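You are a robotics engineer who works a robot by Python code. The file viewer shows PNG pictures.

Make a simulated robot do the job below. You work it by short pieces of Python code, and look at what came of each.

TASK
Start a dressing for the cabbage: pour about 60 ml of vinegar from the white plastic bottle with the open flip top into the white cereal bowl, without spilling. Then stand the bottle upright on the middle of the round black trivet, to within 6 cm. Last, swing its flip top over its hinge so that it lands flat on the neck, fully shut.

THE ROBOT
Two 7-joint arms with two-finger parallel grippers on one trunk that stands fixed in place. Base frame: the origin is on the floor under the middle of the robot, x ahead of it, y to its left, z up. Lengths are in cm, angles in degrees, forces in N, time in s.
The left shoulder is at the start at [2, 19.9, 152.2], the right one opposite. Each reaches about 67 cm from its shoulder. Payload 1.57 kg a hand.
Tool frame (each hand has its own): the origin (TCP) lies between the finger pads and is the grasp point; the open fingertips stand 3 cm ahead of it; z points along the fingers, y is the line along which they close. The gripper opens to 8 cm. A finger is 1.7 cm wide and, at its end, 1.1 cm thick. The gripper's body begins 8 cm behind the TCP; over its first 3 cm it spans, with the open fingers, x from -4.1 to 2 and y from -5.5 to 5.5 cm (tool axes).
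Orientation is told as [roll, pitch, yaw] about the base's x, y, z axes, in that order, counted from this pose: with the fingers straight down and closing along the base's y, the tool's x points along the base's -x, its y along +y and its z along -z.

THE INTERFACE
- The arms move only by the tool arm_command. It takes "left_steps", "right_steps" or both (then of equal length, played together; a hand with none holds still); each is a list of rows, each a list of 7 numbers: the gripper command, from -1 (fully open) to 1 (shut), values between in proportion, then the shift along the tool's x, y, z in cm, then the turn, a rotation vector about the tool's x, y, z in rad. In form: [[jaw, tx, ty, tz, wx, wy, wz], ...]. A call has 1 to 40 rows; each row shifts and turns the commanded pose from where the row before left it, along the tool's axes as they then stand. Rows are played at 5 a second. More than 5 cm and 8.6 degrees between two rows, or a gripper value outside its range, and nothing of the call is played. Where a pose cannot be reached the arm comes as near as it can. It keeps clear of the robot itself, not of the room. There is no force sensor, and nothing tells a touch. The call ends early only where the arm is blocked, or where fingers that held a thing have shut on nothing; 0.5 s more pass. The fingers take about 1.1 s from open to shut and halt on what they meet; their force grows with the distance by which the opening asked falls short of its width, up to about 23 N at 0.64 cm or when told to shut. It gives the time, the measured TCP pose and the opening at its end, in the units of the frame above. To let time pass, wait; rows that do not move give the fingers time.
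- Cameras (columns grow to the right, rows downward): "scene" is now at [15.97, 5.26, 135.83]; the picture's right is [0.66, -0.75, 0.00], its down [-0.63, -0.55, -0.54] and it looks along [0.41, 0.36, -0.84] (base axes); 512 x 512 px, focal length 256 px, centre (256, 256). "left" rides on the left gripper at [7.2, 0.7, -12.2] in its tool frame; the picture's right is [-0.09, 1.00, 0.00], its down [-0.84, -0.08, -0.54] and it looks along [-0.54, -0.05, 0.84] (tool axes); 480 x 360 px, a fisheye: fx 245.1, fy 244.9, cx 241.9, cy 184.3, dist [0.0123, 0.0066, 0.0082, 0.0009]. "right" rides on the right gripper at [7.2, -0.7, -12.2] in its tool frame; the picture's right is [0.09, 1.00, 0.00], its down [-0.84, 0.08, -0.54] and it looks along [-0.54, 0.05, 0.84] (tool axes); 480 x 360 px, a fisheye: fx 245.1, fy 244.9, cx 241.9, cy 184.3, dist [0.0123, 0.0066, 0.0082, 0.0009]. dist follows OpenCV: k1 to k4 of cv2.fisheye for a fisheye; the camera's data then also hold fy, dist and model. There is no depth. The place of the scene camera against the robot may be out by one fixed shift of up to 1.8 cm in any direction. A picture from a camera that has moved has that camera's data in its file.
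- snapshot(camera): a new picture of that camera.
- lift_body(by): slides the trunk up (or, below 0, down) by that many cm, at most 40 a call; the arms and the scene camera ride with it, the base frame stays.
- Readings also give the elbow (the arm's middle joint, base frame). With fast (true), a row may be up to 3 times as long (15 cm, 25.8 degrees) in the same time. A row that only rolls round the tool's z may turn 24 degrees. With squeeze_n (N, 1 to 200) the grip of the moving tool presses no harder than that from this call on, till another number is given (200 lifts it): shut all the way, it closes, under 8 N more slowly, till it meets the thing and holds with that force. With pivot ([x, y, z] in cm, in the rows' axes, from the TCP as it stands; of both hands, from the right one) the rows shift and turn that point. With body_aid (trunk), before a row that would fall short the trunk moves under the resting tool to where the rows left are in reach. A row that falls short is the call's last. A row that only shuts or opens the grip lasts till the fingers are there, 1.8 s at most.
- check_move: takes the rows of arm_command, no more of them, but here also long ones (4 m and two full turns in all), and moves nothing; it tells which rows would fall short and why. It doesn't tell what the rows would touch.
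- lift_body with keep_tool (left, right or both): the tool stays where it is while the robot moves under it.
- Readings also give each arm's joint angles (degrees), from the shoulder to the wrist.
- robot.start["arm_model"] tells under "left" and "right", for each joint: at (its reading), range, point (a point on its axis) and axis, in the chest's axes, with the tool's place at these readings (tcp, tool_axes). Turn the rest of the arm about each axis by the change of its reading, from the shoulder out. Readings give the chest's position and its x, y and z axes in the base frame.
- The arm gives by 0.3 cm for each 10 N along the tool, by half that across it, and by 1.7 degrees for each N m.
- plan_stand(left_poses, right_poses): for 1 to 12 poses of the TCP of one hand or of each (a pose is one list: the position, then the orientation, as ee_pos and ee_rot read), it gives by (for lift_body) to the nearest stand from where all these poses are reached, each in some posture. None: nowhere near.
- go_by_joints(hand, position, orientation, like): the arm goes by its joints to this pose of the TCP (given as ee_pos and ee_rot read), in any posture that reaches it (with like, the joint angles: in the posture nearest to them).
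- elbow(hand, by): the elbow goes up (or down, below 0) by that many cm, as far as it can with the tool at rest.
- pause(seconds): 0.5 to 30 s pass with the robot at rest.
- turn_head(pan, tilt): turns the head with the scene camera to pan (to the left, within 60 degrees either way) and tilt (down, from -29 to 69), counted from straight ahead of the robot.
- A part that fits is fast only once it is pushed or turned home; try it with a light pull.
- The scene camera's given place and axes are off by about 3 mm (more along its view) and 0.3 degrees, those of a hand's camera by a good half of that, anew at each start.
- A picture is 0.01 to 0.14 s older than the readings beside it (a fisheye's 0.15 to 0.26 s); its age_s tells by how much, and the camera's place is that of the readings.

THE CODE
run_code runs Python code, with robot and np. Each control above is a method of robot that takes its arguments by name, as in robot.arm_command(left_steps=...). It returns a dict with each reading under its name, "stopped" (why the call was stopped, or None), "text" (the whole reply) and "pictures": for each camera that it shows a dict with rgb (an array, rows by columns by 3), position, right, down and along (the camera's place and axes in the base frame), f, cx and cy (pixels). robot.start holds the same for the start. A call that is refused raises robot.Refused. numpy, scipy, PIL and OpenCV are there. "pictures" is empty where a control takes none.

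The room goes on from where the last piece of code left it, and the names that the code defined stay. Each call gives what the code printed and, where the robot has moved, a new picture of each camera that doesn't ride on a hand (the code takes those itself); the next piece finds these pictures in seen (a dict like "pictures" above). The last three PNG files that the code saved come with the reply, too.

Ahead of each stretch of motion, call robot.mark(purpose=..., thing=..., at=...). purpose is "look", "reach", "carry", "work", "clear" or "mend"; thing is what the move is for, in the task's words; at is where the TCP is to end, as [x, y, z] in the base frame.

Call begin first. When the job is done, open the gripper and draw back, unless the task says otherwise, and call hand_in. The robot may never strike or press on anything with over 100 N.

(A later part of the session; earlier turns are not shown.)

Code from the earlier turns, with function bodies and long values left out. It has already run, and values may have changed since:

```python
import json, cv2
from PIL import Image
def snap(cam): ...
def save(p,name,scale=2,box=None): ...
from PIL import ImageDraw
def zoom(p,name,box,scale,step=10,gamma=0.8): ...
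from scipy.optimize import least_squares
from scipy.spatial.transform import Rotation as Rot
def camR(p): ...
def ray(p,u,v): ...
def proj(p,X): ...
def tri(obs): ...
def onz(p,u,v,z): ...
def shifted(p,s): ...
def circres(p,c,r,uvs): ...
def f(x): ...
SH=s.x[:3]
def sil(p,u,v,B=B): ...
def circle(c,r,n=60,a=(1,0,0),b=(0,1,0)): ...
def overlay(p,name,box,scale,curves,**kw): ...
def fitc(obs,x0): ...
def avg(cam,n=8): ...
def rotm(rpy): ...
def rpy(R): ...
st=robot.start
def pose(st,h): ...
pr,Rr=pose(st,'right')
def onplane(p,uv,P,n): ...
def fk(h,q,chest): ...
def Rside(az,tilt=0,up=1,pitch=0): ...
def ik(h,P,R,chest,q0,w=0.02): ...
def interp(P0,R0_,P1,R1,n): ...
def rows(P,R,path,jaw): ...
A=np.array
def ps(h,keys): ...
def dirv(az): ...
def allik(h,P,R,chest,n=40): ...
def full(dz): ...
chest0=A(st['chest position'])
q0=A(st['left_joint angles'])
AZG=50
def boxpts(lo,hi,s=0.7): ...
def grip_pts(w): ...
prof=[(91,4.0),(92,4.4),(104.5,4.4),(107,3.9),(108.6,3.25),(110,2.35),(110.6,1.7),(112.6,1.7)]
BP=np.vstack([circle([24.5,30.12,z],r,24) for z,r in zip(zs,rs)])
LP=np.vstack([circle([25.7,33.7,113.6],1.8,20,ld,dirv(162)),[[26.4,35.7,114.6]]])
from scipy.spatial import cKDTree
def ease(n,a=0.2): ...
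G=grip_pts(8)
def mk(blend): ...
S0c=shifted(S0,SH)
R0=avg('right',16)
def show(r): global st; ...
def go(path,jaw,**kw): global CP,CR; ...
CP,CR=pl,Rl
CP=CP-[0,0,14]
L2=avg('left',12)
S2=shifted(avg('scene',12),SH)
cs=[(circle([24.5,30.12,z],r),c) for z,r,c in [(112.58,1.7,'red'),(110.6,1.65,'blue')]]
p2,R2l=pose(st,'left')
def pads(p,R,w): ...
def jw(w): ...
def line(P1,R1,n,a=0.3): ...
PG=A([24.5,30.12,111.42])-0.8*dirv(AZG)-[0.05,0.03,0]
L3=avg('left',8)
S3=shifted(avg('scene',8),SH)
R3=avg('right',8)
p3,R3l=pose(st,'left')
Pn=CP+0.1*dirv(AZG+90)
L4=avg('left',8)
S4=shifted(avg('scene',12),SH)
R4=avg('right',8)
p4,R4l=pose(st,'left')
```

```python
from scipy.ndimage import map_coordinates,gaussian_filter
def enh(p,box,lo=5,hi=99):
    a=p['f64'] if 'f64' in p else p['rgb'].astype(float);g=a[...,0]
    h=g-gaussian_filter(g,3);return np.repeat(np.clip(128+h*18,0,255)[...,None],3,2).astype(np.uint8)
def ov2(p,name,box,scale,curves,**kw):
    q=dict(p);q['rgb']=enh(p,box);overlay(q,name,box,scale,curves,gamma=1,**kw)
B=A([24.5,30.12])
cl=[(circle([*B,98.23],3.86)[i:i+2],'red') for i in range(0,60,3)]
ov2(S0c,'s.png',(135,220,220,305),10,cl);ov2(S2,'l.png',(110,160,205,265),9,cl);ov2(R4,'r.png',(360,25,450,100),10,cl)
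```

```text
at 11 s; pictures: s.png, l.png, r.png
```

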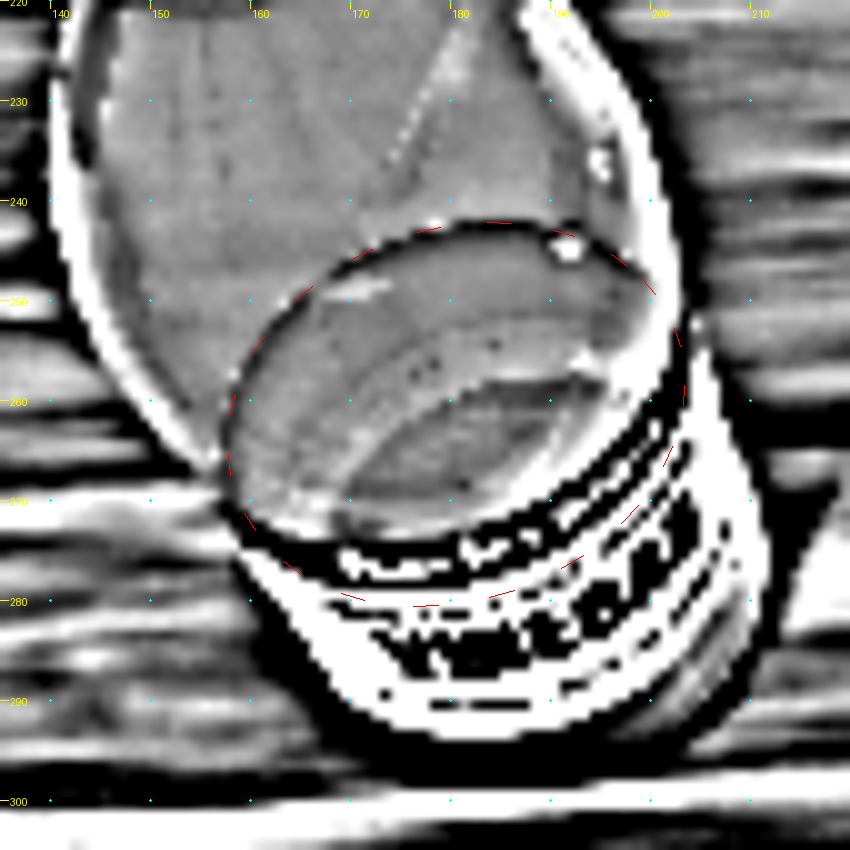

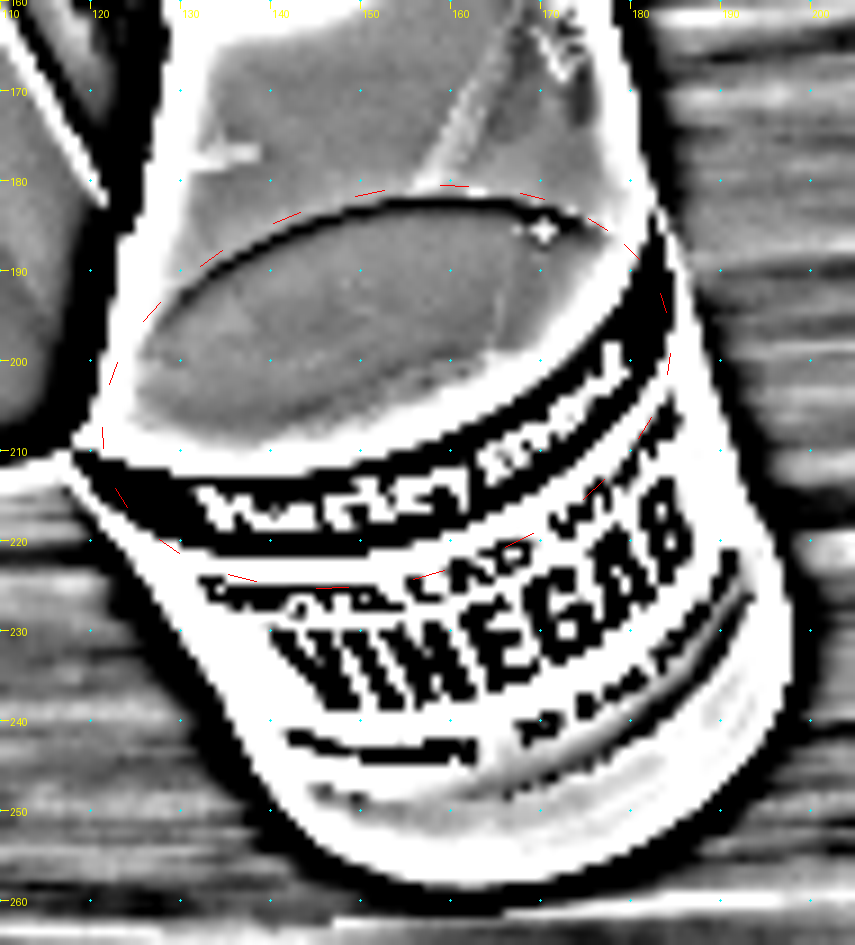

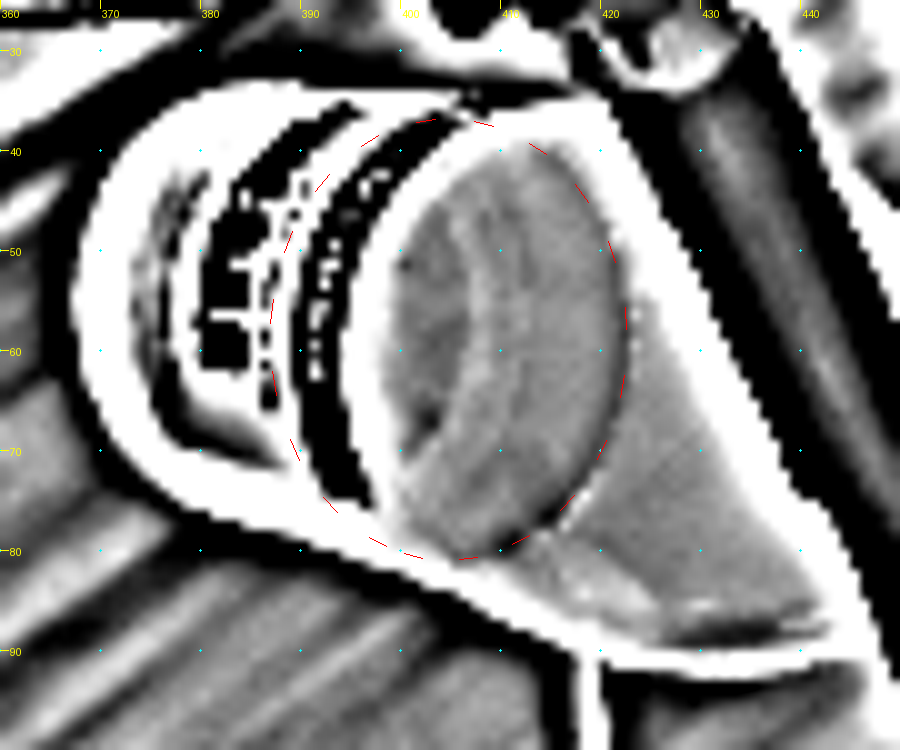

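```python
def samp(img,uv): return map_coordinates(img,[uv[...,1]-.5,uv[...,0]-.5],order=3,mode='nearest')
def edges(img,uv,nrm,half=3,sign=-1,mode='grad'):
    s=np.arange(-half,half+.01,0.1);pts=uv[:,None,:]+nrm[:,None,:]*s[None,:,None]
    if mode=='grad': v=sign*(samp(img,pts+.5*nrm[:,None,:])-samp(img,pts-.5*nrm[:,None,:]))
    else: v=sign*(samp(img,pts)-.5*(samp(img,pts+1.5*nrm[:,None,:])+samp(img,pts-1.5*nrm[:,None,:])))
    i=v.argmax(1);return pts[np.arange(len(uv)),i],v.max(1)
def arc_edges(p,img,c,r,a0,a1,n=20,**kw):
    v=A(c)-p['position'];a=np.arctan2(v[1],v[0])+np.radians(np.linspace(a0,a1,n))
    X=lambda a:A(c)+r*np.c_[np.cos(a),np.sin(a),0*a]
    uv=proj(p,X(a));t=proj(p,X(a+.01))-uv;t/=np.linalg.norm(t,axis=1)[:,None];nr=np.c_[t[:,1],-t[:,0]]
    nr*=np.sign(((uv-proj(p,A(c)))*nr).sum(1))[:,None]
    return edges(img,uv,nr,**kw)
liq={}
for n,p,a0,a1 in (('S0',S0c,-55,85),('S2',S2,-50,55),('R0',R0,-70,50),('R4',R4,-70,10)):
    e,v=arc_edges(p,p['f64'][...,0],[*B,98.],4.0,a0,a1,sign=1,half=2);liq[n]=(p,e)
    print(n,[round(least_squares(lambda x:circres(p,np.r_[B,x[0]],r,e),[98],loss='soft_l1',f_scale=.3).x[0],2) for r in (3.9,4.0,4.1,4.2)],fitc([(p,e)],[98,4])[0])
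print(fitc(list(liq.values()),[98,4])[0])
# outline
def silpts(p,top,ax,ds,rs_):
    # body of revolution: ds = distance below the lip, returns silhouette points and image normals
    out=[];dr=np.gradient(rs_,ds)
    for d,r,k in zip(ds,rs_,dr):
        c=top-ax*d;v=p['position']-c;h=v@ax;e1=v-h*ax;D=np.linalg.norm(e1);e1/=D;e2=np.cross(ax,e1)
        cs_=(r-k*h)/D
        if abs(cs_)>=.95: continue
        for s in (1,-1):
            rad=cs_*e1+s*np.sqrt(1-cs_**2)*e2;X=c+r*rad;n=rad+k*ax;tg=np.cross(n,X-p['position']);tg/=np.linalg.norm(tg)
            uv=proj(p,X)[0];t=proj(p,X+.01*tg)[0]-uv;t/=np.linalg.norm(t);nr=A([t[1],-t[0]]);nr*=np.sign(nr@(proj(p,X+.01*n)[0]-uv))
            out.append((d,s,*uv,*nr))
    return A(out)
ds=np.arange(3,21,1.0);rs_=np.interp(112.55-ds,*zip(*prof))
for n,p in (('S0',S0c),('R0',R0),('S2',S2),('R4',R4)):
    sp=silpts(p,A([*B,112.55]),A([0,0,1.]),ds,rs_);e,v=edges(p['f64'][...,2],sp[:,2:4],sp[:,4:6])
    rr=A([sil(p,*uv,B=B) for uv in e]).reshape(-1,2,2).mean(1);print(n,'\n',rr.T)
```

```text
S0 [np.float64(98.25), np.float64(98.11), np.float64(97.96), np.float64(97.81)] [97.83  4.14]
S2 [np.float64(98.03), np.float64(97.94), np.float64(97.86), np.float64(97.77)] [97.9   4.06]
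R0 [np.float64(98.56), np.float64(98.37), np.float64(98.17), np.float64(97.98)] [98.1   4.13]
R4 [np.float64(98.31), np.float64(98.17), np.float64(98.03), np.float64(97.89)] [98.15  4.01]
[97.76  4.24]
S0 
 [[  1.89   2.55   3.16   3.67   3.95   4.22   4.32   4.34   4.3    4.23
    4.18   3.91   4.24   4.17   4.18   4.22   4.28   4.29]
 [110.61 109.77 108.67 107.58 106.49 105.11 103.57 102.54 101.54 100.52
   99.51  98.46  97.52  96.51  95.51  94.51  93.53  92.53]]
R0 
 [[  1.55   2.03   2.96   3.57   3.89   4.25   4.37   4.34   4.32   4.25
    4.11   4.09   4.31   4.22   4.28   4.36   4.34   4.33]
 [113.48 111.39 110.13 108.79 107.53 105.73 103.6  102.53 101.52 100.5
   99.46  98.44  97.53  96.5   95.51  94.54  93.53  92.52]]
S2 
 [[  2.47   3.18   3.54   3.88   4.21   4.44   4.49   4.48   4.46   4.39
    4.25   4.25   4.19   4.19   4.2    4.2    4.28   4.36]
 [109.85 108.97 107.9  106.82 105.83 104.72 103.54 102.53 101.53 100.52
   99.53  98.53  97.53  96.53  95.53  94.52  93.54  92.54]]
R4 
 [[  1.94   2.59   3.19   3.74   4.13   4.54   4.6    4.22   4.34   4.23
    4.16   4.14   4.26   4.25   4.27   4.27   4.31   4.34]
 [110.65 109.78 108.66 107.6  106.58 105.26 103.65 102.5  101.53 100.51
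   99.49  98.48  97.52  96.52  95.52  94.52  93.52  92.53]]
at 11 s; pictures: none, as the robot has not moved
```

```python
PD=A([0,0.8,0.85,1.9,2.7,3.8,4.9,6.0,7.4,9.0,11,12,13,18,20,21,21.5]);PR=A([1.7,1.7,1.58,1.6,2.4,3.15,3.65,4.0,4.27,4.37,4.35,4.27,4.2,4.22,4.33,4.2,3.7])
def volfun(wall=0.12,rl=1.35,bot=21.25):
    d=np.arange(0.025,bot,0.05);r=np.maximum(np.interp(d,PD,PR)-wall,rl);r[d<1.9]=rl
    def V(th,head=0):
        t=np.radians(th)   # liquid where -d cos + u sin < -rl sin + head
        u=np.clip(((-rl*np.sin(t)+head+d*np.cos(t))/np.sin(t))/r,-1,1)
        return float((r*r*(np.pi-np.arccos(u)+u*np.sqrt(1-u*u))).sum()*.05)
    return V,float((np.pi*r*r)[d>112.55-97.95].sum()*.05),float((np.pi*r*r).sum()*.05)
V,V0,Vt=volfun();print(V0,Vt,[(t,round(V(t))) for t in (70,75,78,80,81,82,83,84,85,86,87,88,89,90)])
# bottle in the tool frame
TOPt=R4l.T@(A([24.5,30.12,112.6])-p4);AXt=R4l.T@A([0,0,1.]);print(TOPt,AXt)
BPt=(np.vstack([BP,LP])-p4)@R4l
BW=A([47.54,26.6,98.2]);TV=A([51.24,6.3,92.73])
ENV={'bowl':np.vstack([circle([*BW[:2],z],r,80) for z,r in ((98.3,7.45),(96,6.9),(94,5.9))]),
 'rhand':G@Rr.T+pr-[0,0,14],'trivet':np.vstack([circle(TV,r,60) for r in (1,3,5,7,8.9)])}
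TE={k:cKDTree(v) for k,v in ENV.items()}
AZP=-12
def lippose(lip,tilt,az=AZP):
    R=Rside(az,tilt);return A(lip)-R@(TOPt+A([0,-1.6,0])),R
print(Rside(AZP,90)[:,1])
LIP=np.r_[(BW-1.0*dirv(AZP+90))[:2],103.4]
for t in (60,70,76,80,84,88):
    p,R=lippose(LIP,t);X=BPt@R.T+p;g=grip_pts(3.3)@R.T+p
    print(t,p,{k:(round(e.query(X)[0].min(),1),round(e.query(g)[0].min(),1)) for k,e in TE.items()},X[:,2].min())
```

```text
353.7083891065252 947.5633638194082 [(70, 806), (75, 721), (78, 642), (80, 583), (81, 552), (82, 521), (83, 489), (84, 457), (85, 425), (86, 394), (87, 362), (88, 331), (89, 300), (90, 270)]
[1.15 0.   0.64] [ 1.   -0.    0.01]
[0. 0. 1.]
60 [ 46.34  24.   104.21] {'bowl': (np.float64(0.3), np.float64(1.4)), 'rhand': (np.float64(20.5), np.float64(18.3)), 'trivet': (np.float64(0.2), np.float64(12.4))} 90.53893444126939
70 [ 46.37  24.17 104.51] {'bowl': (np.float64(0.3), np.float64(1.5)), 'rhand': (np.float64(18.8), np.float64(17.7)), 'trivet': (np.float64(1.2), np.float64(12.4))} 93.75572725141068
76 [ 46.4   24.29 104.67] {'bowl': (np.float64(0.8), np.float64(1.7)), 'rhand': (np.float64(17.5), np.float64(17.6)), 'trivet': (np.float64(3.2), np.float64(12.4))} 95.76732187666286
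80 [ 46.42  24.38 104.77] {'bowl': (np.float64(1.3), np.float64(1.7)), 'rhand': (np.float64(16.5), np.float64(17.6)), 'trivet': (np.float64(4.5), np.float64(12.4))} 97.12003276637957
84 [ 46.44  24.48 104.87] {'bowl': (np.float64(1.8), np.float64(1.7)), 'rhand': (np.float64(15.5), np.float64(17.6)), 'trivet': (np.float64(5.8), np.float64(12.4))} 98.50333902519836
88 [ 46.46  24.58 104.95] {'bowl': (np.float64(2.4), np.float64(1.7)), 'rhand': (np.float64(14.3), np.float64(17.7)), 'trivet': (np.float64(7.2), np.float64(12.5))} 99.91050132407577
at 11 s; pictures: none, as the robot has not moved
```

```python
ims=[]
for az in (-20,-12,-4):
    LIP=np.r_[(BW-0.5*dirv(az+90))[:2],103.6];p,R=lippose(LIP,89,az)
    X=np.vstack([BPt,grip_pts(3.3)])@R.T+p
    row=[]
    for cam,box in ((S4,(170,40,410,220)),(R4,(260,70,460,220))):
        sc=480/(box[2]-box[0]);im=zoom(cam,None,box,sc,step=50);d=ImageDraw.Draw(im)
        for u,v in (proj(cam,X)-box[:2])*sc: d.point((u,v),fill='red')
        d.line([tuple(x) for x in (proj(cam,circle([*BW[:2],93.3],4.6))-box[:2])*sc],fill='lime')
        row.append(A(im))
    ims.append(np.hstack(row))
Image.fromarray(np.vstack(ims)).save('s.png')
```

```text
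at 11 s; pictures: s.png
```

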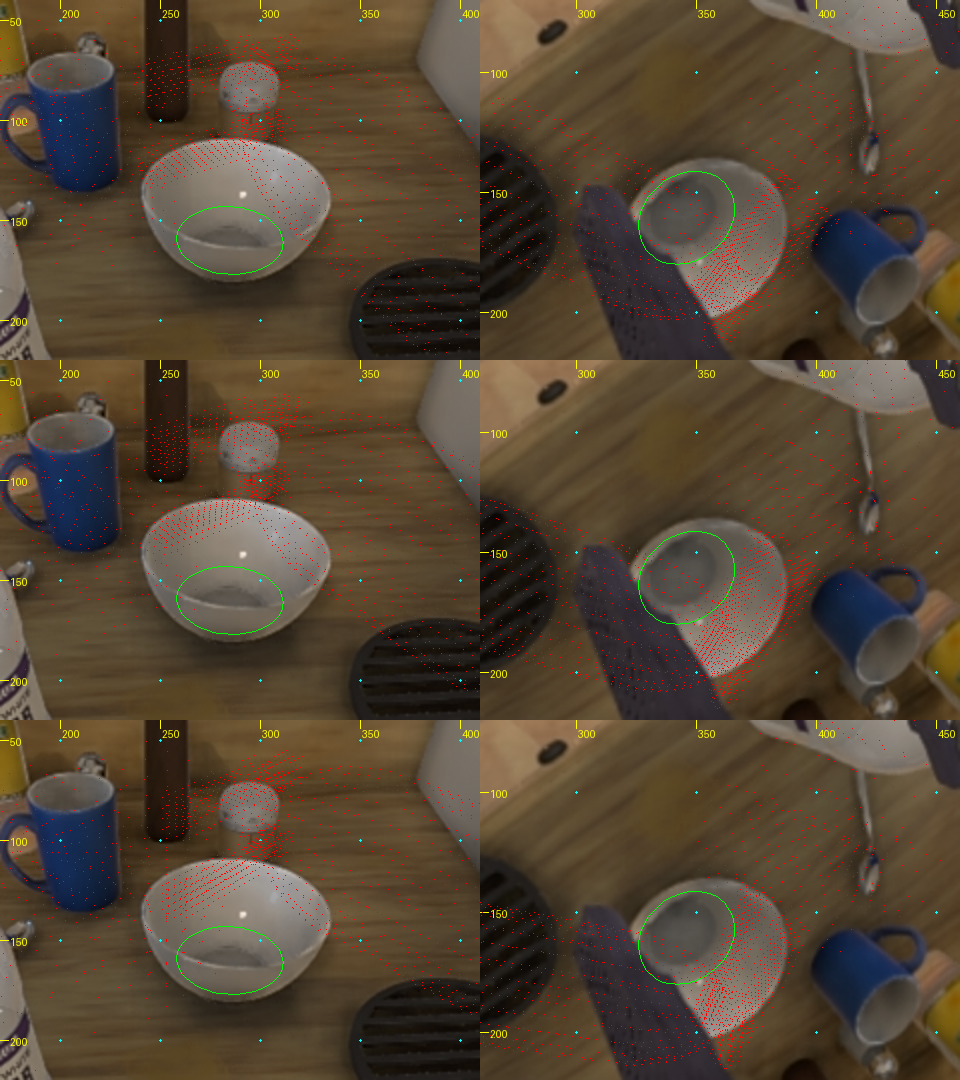

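```python
from scipy.interpolate import PchipInterpolator
AZP=-14;LIP=np.r_[(BW-0.5*dirv(AZP+90))[:2],103.6]
def spline(K,n,a=0.2,wrot=0.15):
    K=A(K,float);d=np.diff(K,axis=0);s=np.r_[0,np.cumsum(np.sqrt((d[:,:3]**2).sum(1)+((wrot*d[:,3:])**2).sum(1)))]
    Y=PchipInterpolator(s/s[-1],K)(ease(n,a));return [(y[:3],Rside(y[3],y[4],1,y[5] if len(y)>5 else 0)) for y in Y]
def clear(path,w=3.3):
    for p,R in path:
        X=BPt@R.T+p;g=grip_pts(w)@R.T+p
        print(p,[(k,float(round(e.query(X)[0].min(),1)),float(round(e.query(g)[0].min(),1))) for k,e in TE.items()],round(X[:,2].min(),1))
K=[[*CP,50,0],[*(CP+[0.3,-0.3,2.5]),49,0],[27,26,115,38,0],[33,20,115.5,18,3],[41,17.5,115,-5,22],[44.8,21,112,AZP,52]]
carry=spline(K,32);clear(carry[::3]+carry[-1:])
print(robot.check_move(left_steps=rows(CP,CR,carry+[lippose(LIP,t,AZP) for t in (84,100)],1))['text'])
```

```text
[ 23.86  29.54 111.55] [('bowl', 11.7, 17.6), ('rhand', 23.6, 17.6), ('trivet', 22.6, 26.9)] 91.1
[ 24.   29.4 113.3] [('bowl', 11.6, 18.8), ('rhand', 22.8, 16.8), ('trivet', 22.5, 27.8)] 92.8
[ 25.36  27.86 114.65] [('bowl', 10.0, 18.8), ('rhand', 20.5, 15.1), ('trivet', 20.5, 27.8)] 94.2
[ 28.01  24.85 115.15] [('bowl', 7.3, 18.0), ('rhand', 16.7, 12.6), ('trivet', 16.6, 26.7)] 94.7
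[ 30.54  21.95 115.41] [('bowl', 5.2, 17.7), ('rhand', 13.3, 10.4), ('trivet', 12.5, 25.6)] 94.9
[ 33.31  19.85 115.5 ] [('bowl', 3.6, 17.0), ('rhand', 11.0, 8.5), ('trivet', 8.7, 24.1)] 94.8
[ 36.74  18.44 115.39] [('bowl', 2.8, 16.0), ('rhand', 9.9, 6.8), ('trivet', 4.5, 23.0)] 94.6
[ 40.12  17.57 115.12] [('bowl', 4.2, 14.0), ('rhand', 10.3, 5.9), ('trivet', 2.5, 21.8)] 94.5
[ 42.54  18.   114.39] [('bowl', 5.6, 11.4), ('rhand', 11.3, 7.4), ('trivet', 2.1, 20.3)] 94.7
[ 44.17  19.8  112.88] [('bowl', 5.8, 8.9), ('rhand', 12.7, 10.0), ('trivet', 2.8, 18.5)] 95.5
[ 44.76  20.92 112.06] [('bowl', 5.6, 7.8), ('rhand', 13.2, 11.0), ('trivet', 3.5, 17.8)] 96.2
[ 44.8  21.  112. ] [('bowl', 5.6, 7.7), ('rhand', 13.2, 11.1), ('trivet', 3.6, 17.8)] 96.3
every row is in reach
at 11 s; pictures: scene
```

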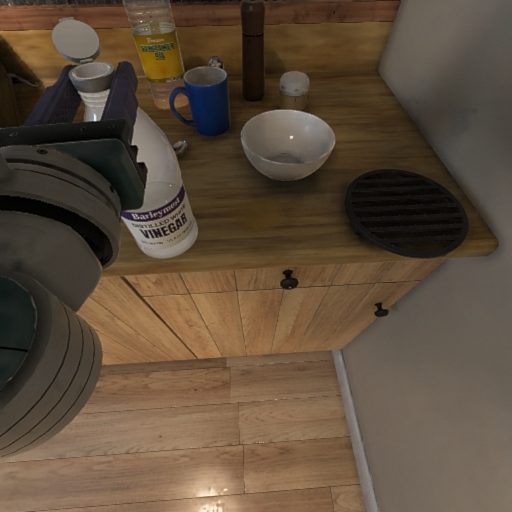

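```python
K=[[*CP,50,0],[*(CP+[0.3,-0.3,2.5]),49,0],[27,26,115.5,38,0],[33,20,116.3,18,3],[41,18,116,-5,22],[45,21.8,113,AZP,54]]
carry=spline(K,32)
robot.mark(purpose='carry',thing='vinegar bottle to the white cereal bowl',at=[float(v) for v in lippose(LIP,86,AZP)[0]])
r=go(carry,1)
def look(n=6):
    global L,S,R_
    L=avg('left',n);S=shifted(avg('scene',n),SH);R_=avg('right',n)
def bottle_curves(p,R):
    top=p+R@TOPt;ax=R@AXt;a=R[:,1];b=np.cross(ax,a)
    return [(circle(top-ax*d,np.interp(d,PD,PR),60,a,b),'red') for d in (0,9,20.5)]
look();p,R=pose(st,'left');bc=bottle_curves(p,R)
overlay(L,'l.png',(150,70,340,270),5,bc);overlay(S,'s.png',(260,0,512,230),4,bc,step=20);overlay(R_,'r.png',(160,60,480,280),3,bc,step=20)
```

```text
{'stopped': None, 'time_s': 17.9, 'left_ee_pos': [45.1, 21.86, 113.07], 'left_ee_rot': [89.7, 36.3, -103.9], 'left_grip_width': 3.21, 'left_joint angles': [1.9, 41.8, -28.5, 96.9, -94.0, -16.6, 6.8], 'left_elbow': [5.14, 34.75, 119.31], 'chest position': [-0.02, 0.04, 138.03]}
err [0.1  0.06 0.07] [0.35 0.16 0.28]
at 18 s; pictures: scene, l.png, s.png, r.png
```

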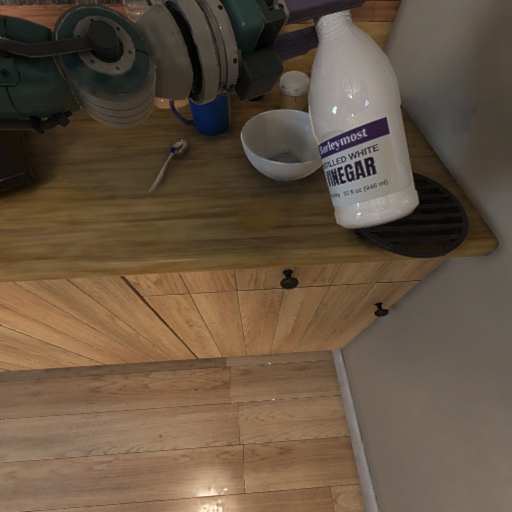

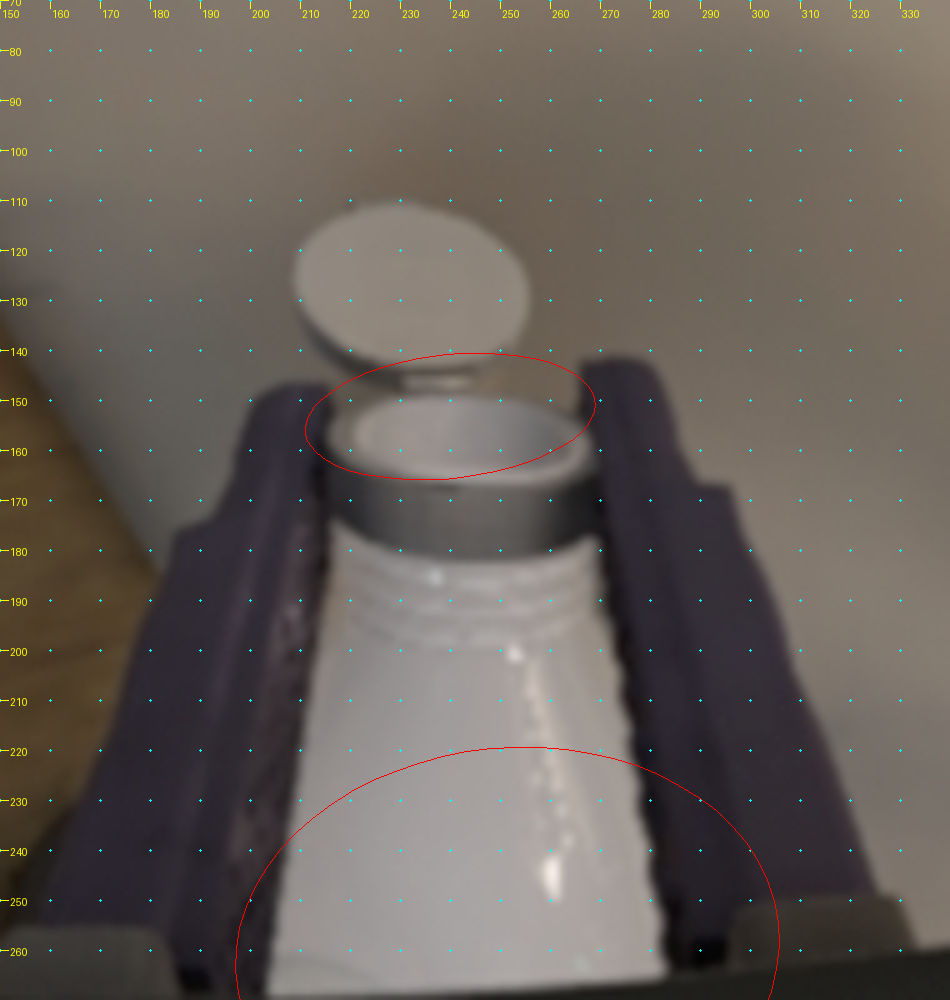

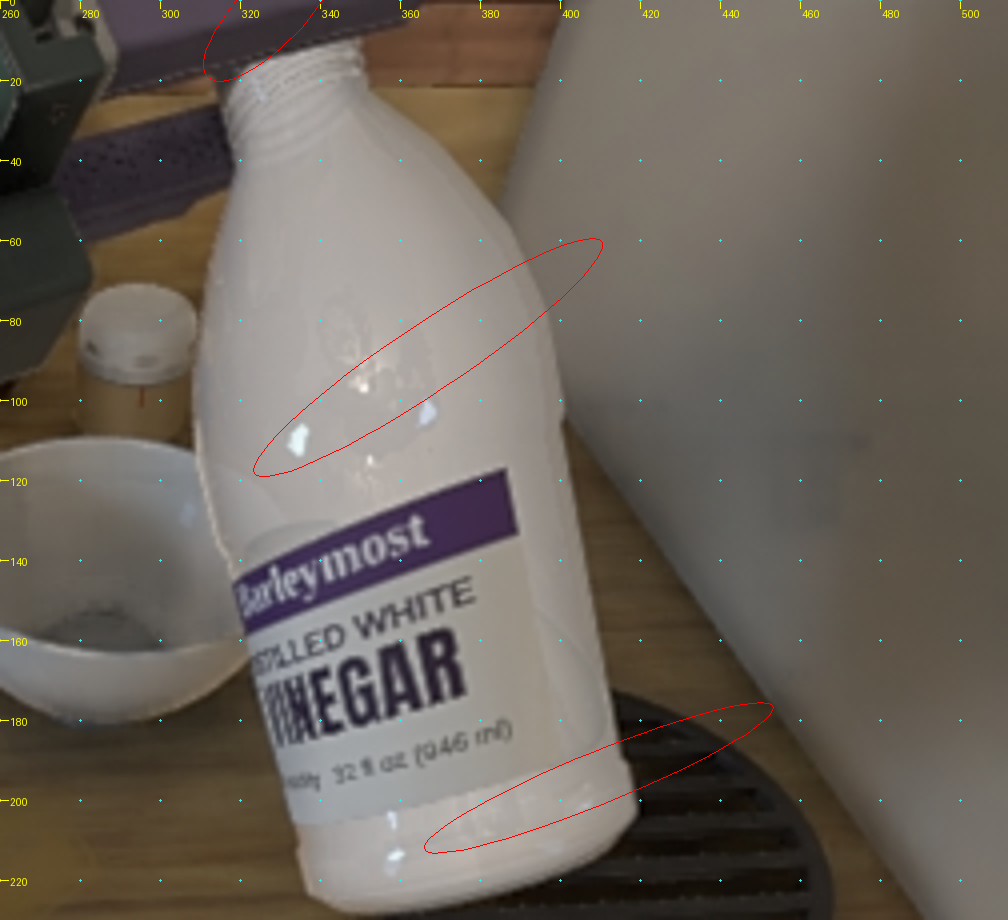

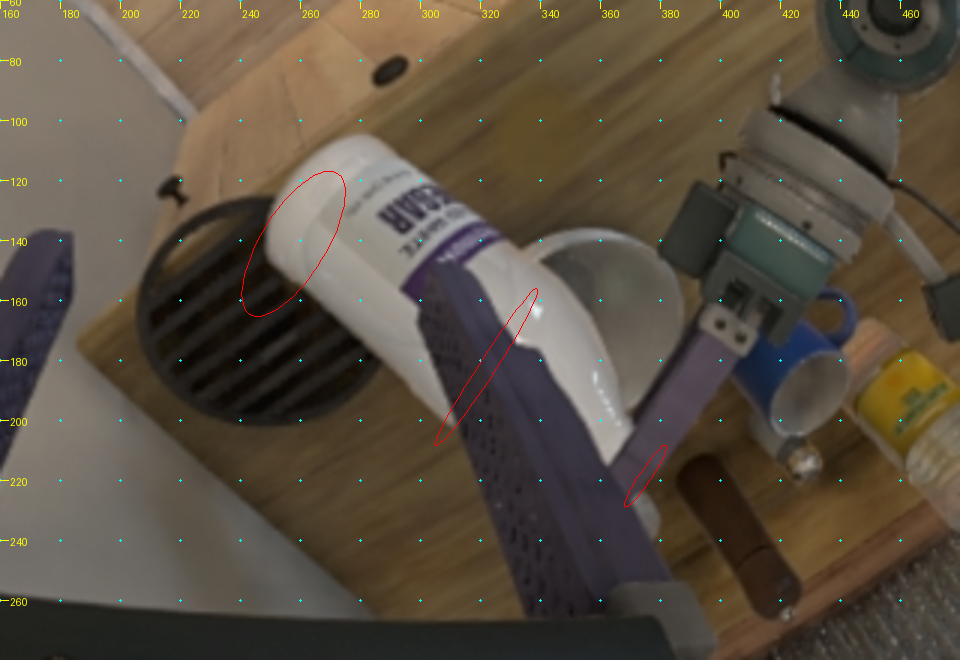

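```python
L5,S5,R5=L,S,R_
def axis_from(tilt,sw,az=AZP):
    t=np.radians(tilt);s=np.radians(sw);return np.cos(s)*(np.sin(t)*dirv(az+90)+[0,0,np.cos(t)])+np.sin(s)*dirv(az)
def sil_res(p,uv,top,ax):
    # signed distance (cm) of a ray from the bottle's surface
    d=ray(p,*uv);o=p['position'];t0=(top-10*ax-o)@d;X=o+np.outer(t0+np.arange(-14,14,.1),d)-top
    dd=-X@ax;rr=np.linalg.norm(X+np.outer(dd,ax),axis=1)
    k=(np.interp(dd+.2,PD,PR)-np.interp(dd-.2,PD,PR))/.4
    s=(rr-np.interp(dd,PD,PR))/np.sqrt(1+k*k);s=np.maximum(s,np.maximum(-dd,dd-21.5));return s.min()
def ring_res(p,uv,c,ax,r):
    a=np.cross(ax,[1,0,0.3]);a/=np.linalg.norm(a);q=proj(p,circle(c,r,400,a,np.cross(ax,a))).astype(np.float32)
    return cv2.pointPolygonTest(q.reshape(-1,1,2),(float(uv[0]),float(uv[1])),True)
def fitpose(sils,rings,x0):
    def f(x):
        top=x[:3];ax=axis_from(x[3],x[4])
        return [8*sil_res(p,uv,top,ax) for p,uvs in sils for uv in uvs]+[ring_res(p,uv,top-d*ax,ax,r) for p,d,r,uvs in rings for uv in uvs]
    s=least_squares(f,x0,diff_step=None,x_scale=[1,1,1,3,3],jac=lambda x:np.stack([(A(f(x+e))-A(f(x-e)))/(2*np.abs(e).sum()) for e in np.diag([.03,.03,.03,.1,.1])],1),loss='soft_l1',max_nfev=25);return s.x,np.round(s.fun,1)
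x,res=fitpose([(S5,[(312,65),(308.3,95),(315,132),(326,180),(336,220),(370,39),(387,60),(400,95),(407,150),(416,190),(390,221),(360,228)]),(R5,[(292,110),(312,126),(340,146),(357,164),(262,161),(285,182),(302,196),(260,117)])],
 [(L5,0,1.7,[(215.5,157),(240,148.5),(270.5,160),(243,168)]),(L5,0.83,1.7,[(245,182.3),(222,178),(265,179)])],[45.9,22.6,113.7,42,6])
print(x,res);p,R=pose(st,'left');ax=axis_from(*x[3:]);print('top in tool',R.T@(x[:3]-p),'axis in tool',R.T@ax,'bottom',x[:3]-21.3*ax,'lowest',(x[:3]-21.2*ax)[2]-4.15*np.sqrt(1-ax[2]**2))
look();print(np.abs(S['f64']-S5['f64'])[:230,300:430].mean(),np.abs(S['f64']-S5['f64'])[300:,300:430].mean())
zoom(L,'l.png',(185,100,305,220),8);zoom(S,'s.png',(260,0,512,260),4,step=20)
```

```text
[ 46.09  22.05 113.55  45.07   6.48] [-1.4 -0.3 -0.7  1.   0.4 -4.5 -2.5  0.1  0.   1.1 -0.6  0.1  0.7  0.7
  1.9  1.   5.2  4.4  1.1 -1.2  0.7 -0.3  0.5  0.4  0.  -0.3 -0.3]
top in tool [0.63 0.14 0.91] axis in tool [0.98 0.15 0.11] bottom [40.13  8.09 98.6 ] lowest 95.71746833754639
0.35177814938684504 0.3513949363005966
at 18 s; pictures: l.png, s.png
```

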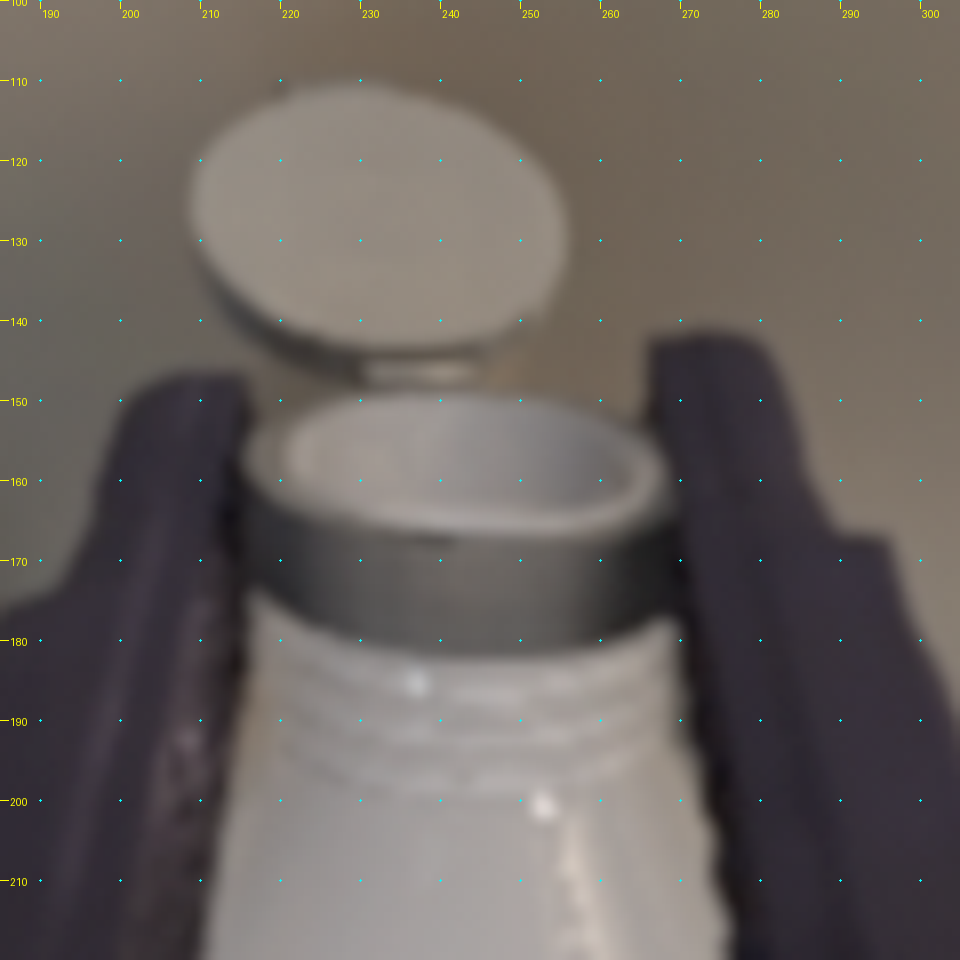

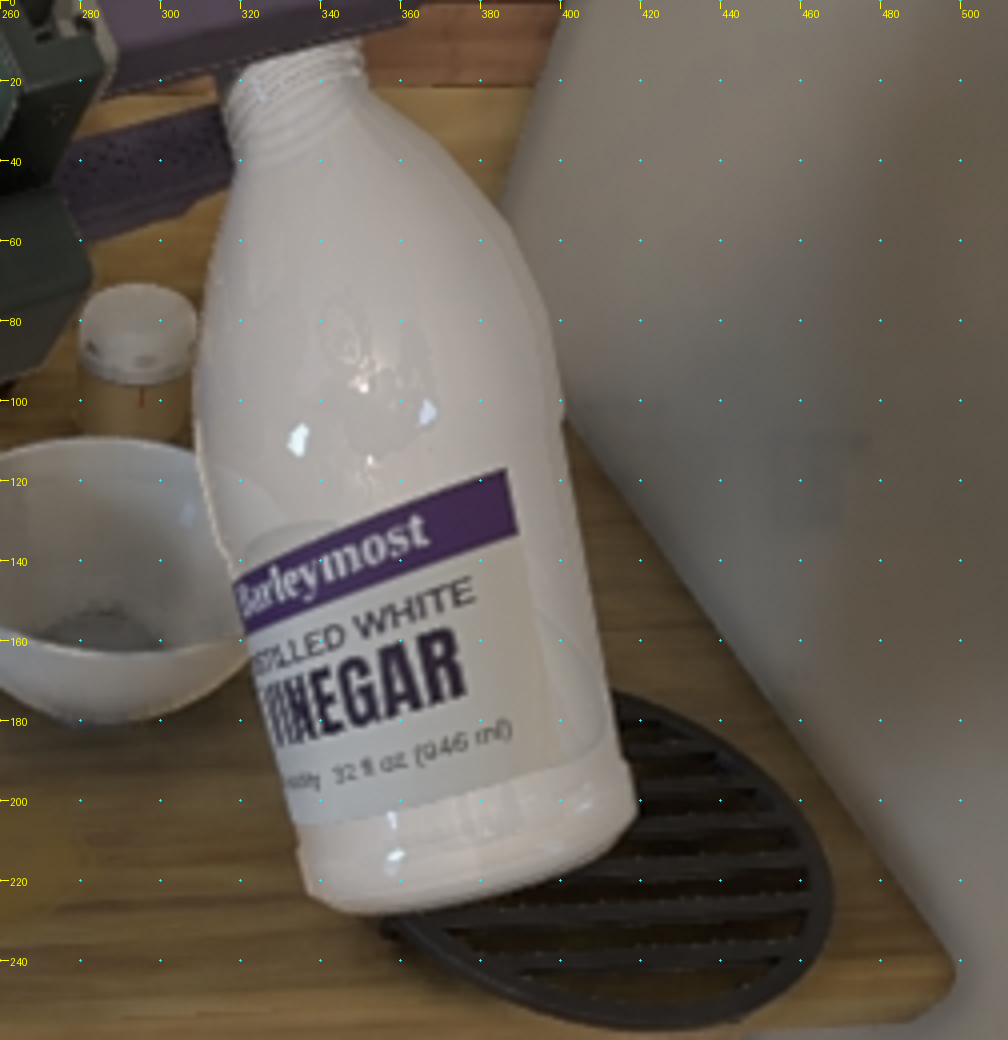

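```python
def silcurves(p,top,ax):
    ds=np.arange(1.0,21.4,0.25);sp=silpts(p,top,ax,ds,np.interp(ds,PD,PR));return sp
def ovpose(p,name,box,sc,top,ax,extra=[],pts=None,**kw):
    a=np.cross(ax,[1,0,.3]);a/=np.linalg.norm(a);b=np.cross(ax,a)
    cv=[(circle(top-ax*d,r,60,a,b),'orange') for d,r in ((0,1.7),(0.83,1.7),(21.5,3.7))]+extra
    overlay(p,name,box,sc,cv,**kw);im=Image.open(name);d=ImageDraw.Draw(im)
    for u,v in (silcurves(p,top,ax)[:,2:4]-box[:2])*sc: d.ellipse([u-1,v-1,u+1,v+1],fill='red')
    if pts is not None:
        for u,v in (A(pts)-box[:2])*sc: d.ellipse([u-2,v-2,u+2,v+2],outline='lime')
    im.save(name)
def autosil(p,top,ax,sel,half=4,thr=6):
    ds=np.arange(2.5,20.6,1.0);sp=silpts(p,top,ax,ds,np.interp(ds,PD,PR));e,v=edges(p['f64'][...,2],sp[:,2:4],sp[:,4:6],half=half)
    return [tuple(q) for q,vv,s in zip(e,v,sp) if vv>thr and sel(s)]
ringsL=[(L5,0,1.7,[(214.3,157),(238,148.2),(255,149.8),(243,167.5)]),(L5,0.83,1.7,[(245,182.2),(222,177.8),(265,179.3),(232,181)]),(L5,0,1.35,[(220.5,157),(263.7,159)])]
for it in range(2):
    top,ax=x[:3],axis_from(*x[3:])
    eS=autosil(S5,top,ax,lambda s:True)+[(390,221),(360,227.5),(410,213)];eR=autosil(R5,top,ax,lambda s:not(296<s[2]<365 and s[3]>190),half=5)+[(260,116),(270,108.5),(251,128)]
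    x,res=fitpose([(S5,eS),(R5,eR)],ringsL,x)
print(x,res);top,ax=x[:3],axis_from(*x[3:]);print('top in tool',R.T@(top-p),'axis in tool',R.T@ax)
pd=pads(p,R,3.21)
ovpose(S5,'s.png',(260,0,460,240),4.5,top,ax,pd,eS,step=20);ovpose(R5,'r.png',(235,90,420,240),6,top,ax,pd,eR,step=20);ovpose(L5,'l.png',(185,100,305,220),8,top,ax,pd)
```

```text
[ 46.12  22.08 113.51  45.33   6.37] [-0.3 -1.4 -2.  -1.7 -2.3 -2.  -1.5  0.1 -1.1  0.4 -0.1  1.6 -0.3  0.9
 -0.   1.2 -0.8  0.2 -0.1 -0.3  0.3  1.   0.4  1.2  0.4  1.2  0.3  1.
  0.4  0.5  0.4  0.3  0.8 -0.2  1.7  1.  -0.4 -0.2  0.1  5.4 -1.4 -1.8
 -1.   0.3  0.3  1.3  1.1 -2.8 -0.7 -0.1  0.1  0.8  0.5  1.5  0.6  1.1
  0.4 -3.8  0.5 -2.9  0.4  0.7  0.2  0.5  1.3  0.1  1.7  0.8 -0.4 -0.7
  0.4  0.3 -0.4 -0.6  0.8 -0.1  0.1 -1.2 -0.1  0.7  0.7]
top in tool [0.63 0.09 0.94] axis in tool [0.98 0.15 0.11]
at 18 s; pictures: s.png, r.png, l.png
```

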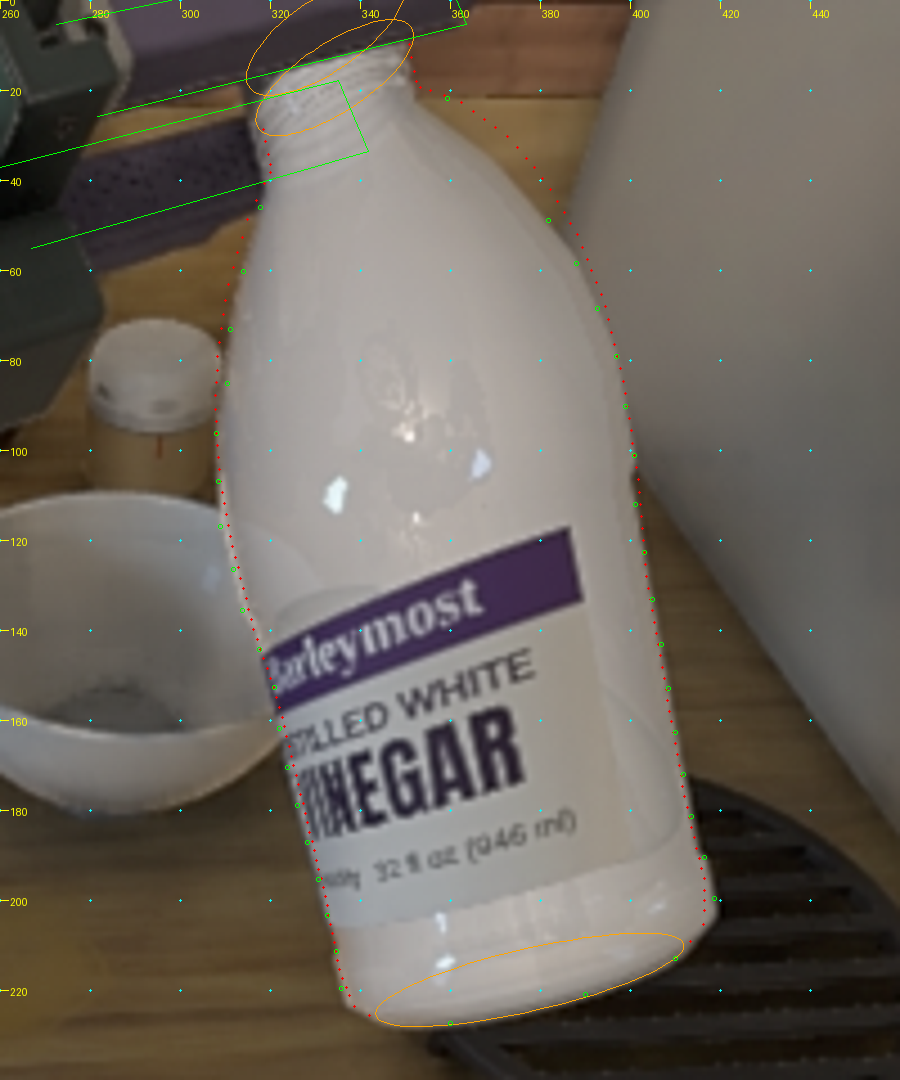

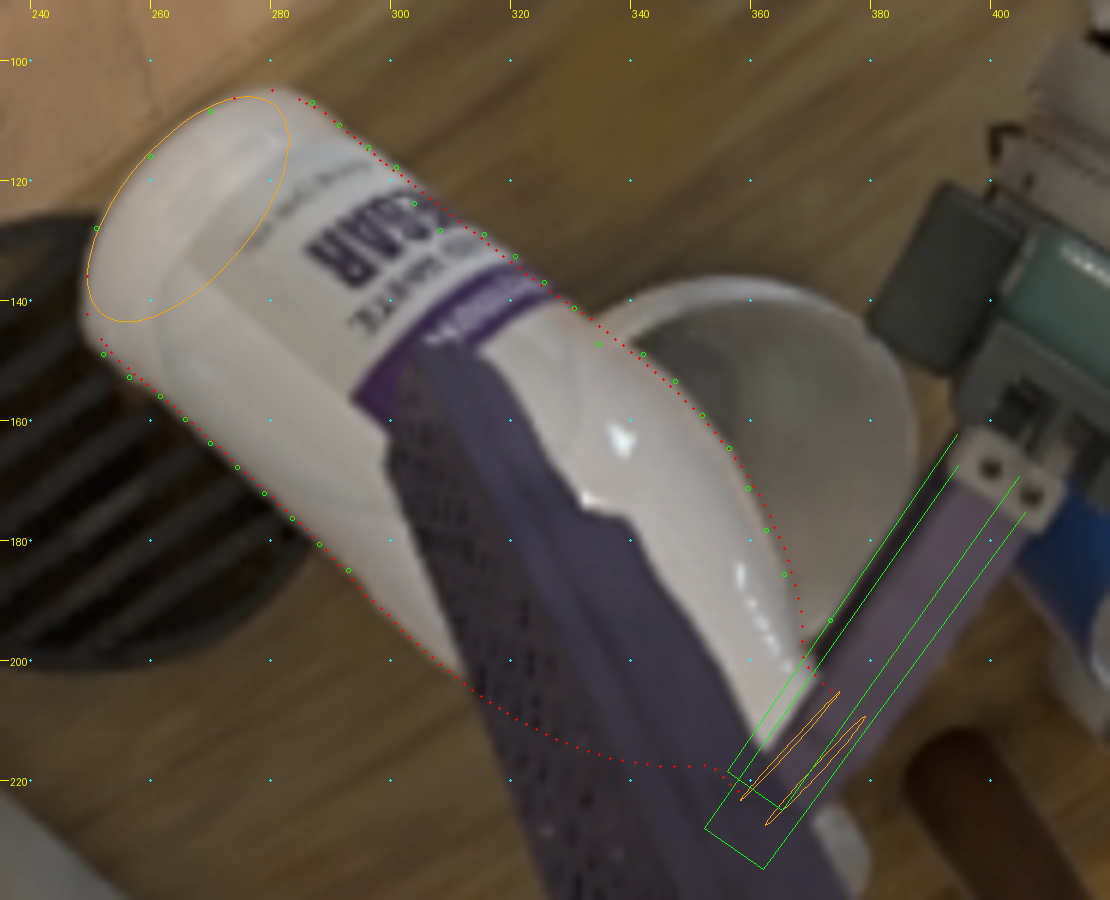

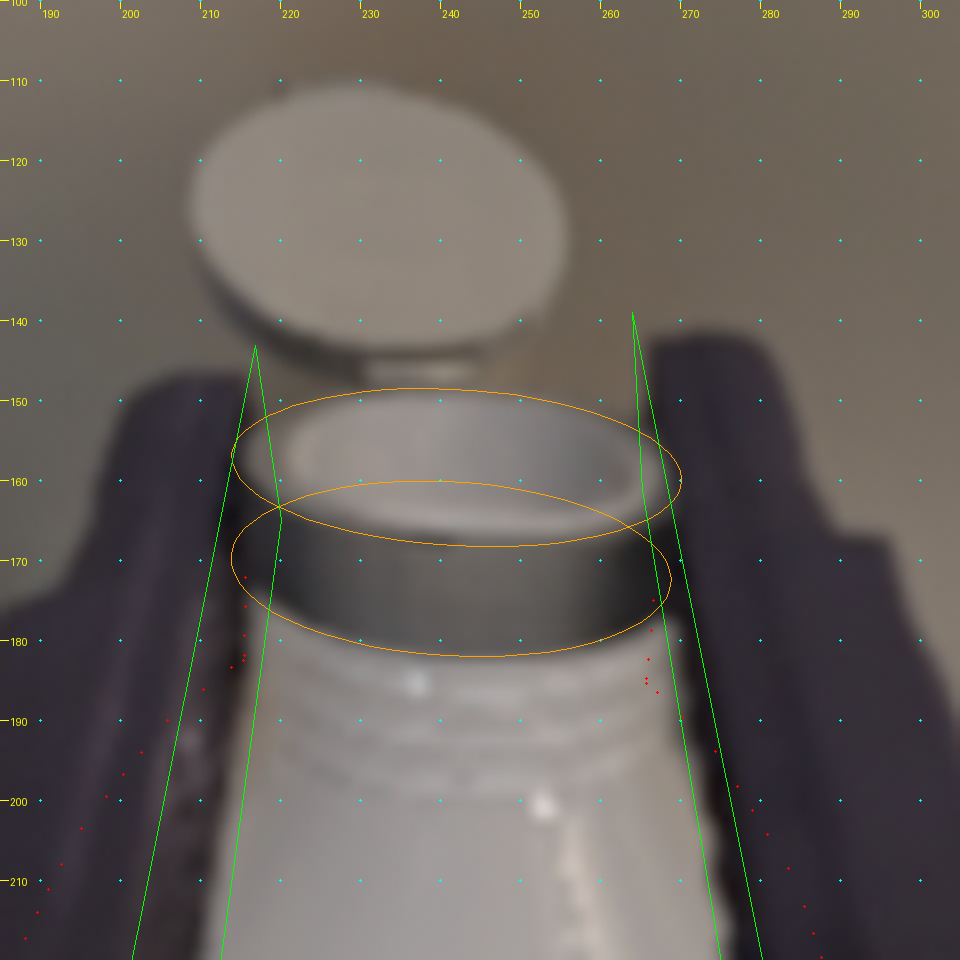

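```python
PD=A([0,0.8,0.85,2.15,2.7,3.8,4.9,6.0,7.4,9.0,10.4,11,18.6,19.4,20.6,21.1,21.5]);PR=A([1.7,1.7,1.62,1.62,2.05,2.85,3.42,3.82,4.17,4.36,4.4,4.27,4.27,4.42,4.42,4.2,3.7])
V,V0,Vt=volfun(0.17);print(V0,Vt,[(t,round(V(t))) for t in (82,84,85,86,87,88,89,90)])
def track(h,q,path,chest):
    out=[]
    for p,r in path: q,e=ik(h,p,r,chest,q);out.append((q,e,fk(h,q,chest)[2]))
    return out
chest=A(st['chest position'])
print(track('left',q0,mk(0.38),chest0)[-1][0]);print(track('left',A([-20.5,28.0,-42.7,116.3,-84.2,-98.6,-82.5]),carry,chest)[-1][0])
def wall(X): return (A(X)[...,:2]-[55.3,-7.1])@A([-0.70,0.714])
AZB=67.
def axb(t,az=AZB): return np.sin(np.radians(t))*dirv(az)+[0,0,np.cos(np.radians(t))]
SEAT=np.r_[(BW-0.5*dirv(AZB))[:2],105.3]-20.9*axb(88)-3.56*axb(-2);print(SEAT)
PRr,RRr=pose(st,'right');qr=A(st['right_joint angles']);print(PRr,qr)
for up in (1,-1):
    Rf=Rside(AZB,0,up,20);Pf=SEAT-0.85*up*Rf[:,0]
    for q in sorted(allik('right',Pf,Rf,chest,12),key=lambda q:q[0]): J=fk('right',q,chest)[2];print(up,q.round(0),J[3],wall(J[3]).round(1))
```

```text
357.3790693051772 913.9977886749945 [(82, 507), (84, 444), (85, 412), (86, 381), (87, 349), (88, 318), (89, 288), (90, 258)]
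[ -11.16   33.36  -59.97  123.18  -83.48 -115.    -88.51]
[  5.34  45.64 -35.57  96.9  -89.73 -21.82   6.72]
[ 39.23   7.03 101.01]
[ 34.7    3.41 124.26] [  93.6   -2.3  -76.9   69.8  -91.1  103.4 -107.6]
1 [ 17. -11.  -3.  54.  67. -55.  83.] [ 11.41 -15.06 116.42] 25.0
1 [ 17. -10.  -5.  54.  69. -53.  83.] [ 11.46 -15.49 116.35] 24.7
1 [ 19. -23.  23.  54.  47. -66.  74.] [ 11.69 -11.42 117.69] 27.4
1 [  19.  -23.   23.   54. -133.   66. -106.] [ 11.7  -11.42 117.69] 27.4
1 [ 36.  14. -73.  54. 150. -22.  66.] [ 16.7  -23.11 119.28] 15.6
1 [  44.   15.  -91.   54.    6.   20. -137.] [ 18.54 -23.46 120.95] 14.1
1 [  46.   15.  -95.   54. -164.  -21.   37.] [ 19.01 -23.42 121.41] 13.7
1 [  46.   15.  -95.   54. -164.  -21.   37.] [ 19.01 -23.42 121.41] 13.7
1 [  66.    3. -147.   54.  -91.  -41.    8.] [ 22.97 -19.62 126.27] 13.7
-1 [ 17. -15.   5.  54.  61. -58. -99.] [ 11.36 -13.96 116.67] 25.9
-1 [ 24.   6. -42.  54. -76.  34.  85.] [ 13.63 -20.7  116.99] 19.5
-1 [ 44.  15. -89.  54.   3.  20.  45.] [ 18.38 -23.45 120.8 ] 14.2
-1 [ 45.  15. -92.  54.  10.  21.  41.] [ 18.7  -23.45 121.1 ] 13.9
-1 [ 47.  15. -98.  54.  20.  21.  34.] [ 19.21 -23.39 121.61] 13.6
at 18 s; pictures: none, as the robot has not moved
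```

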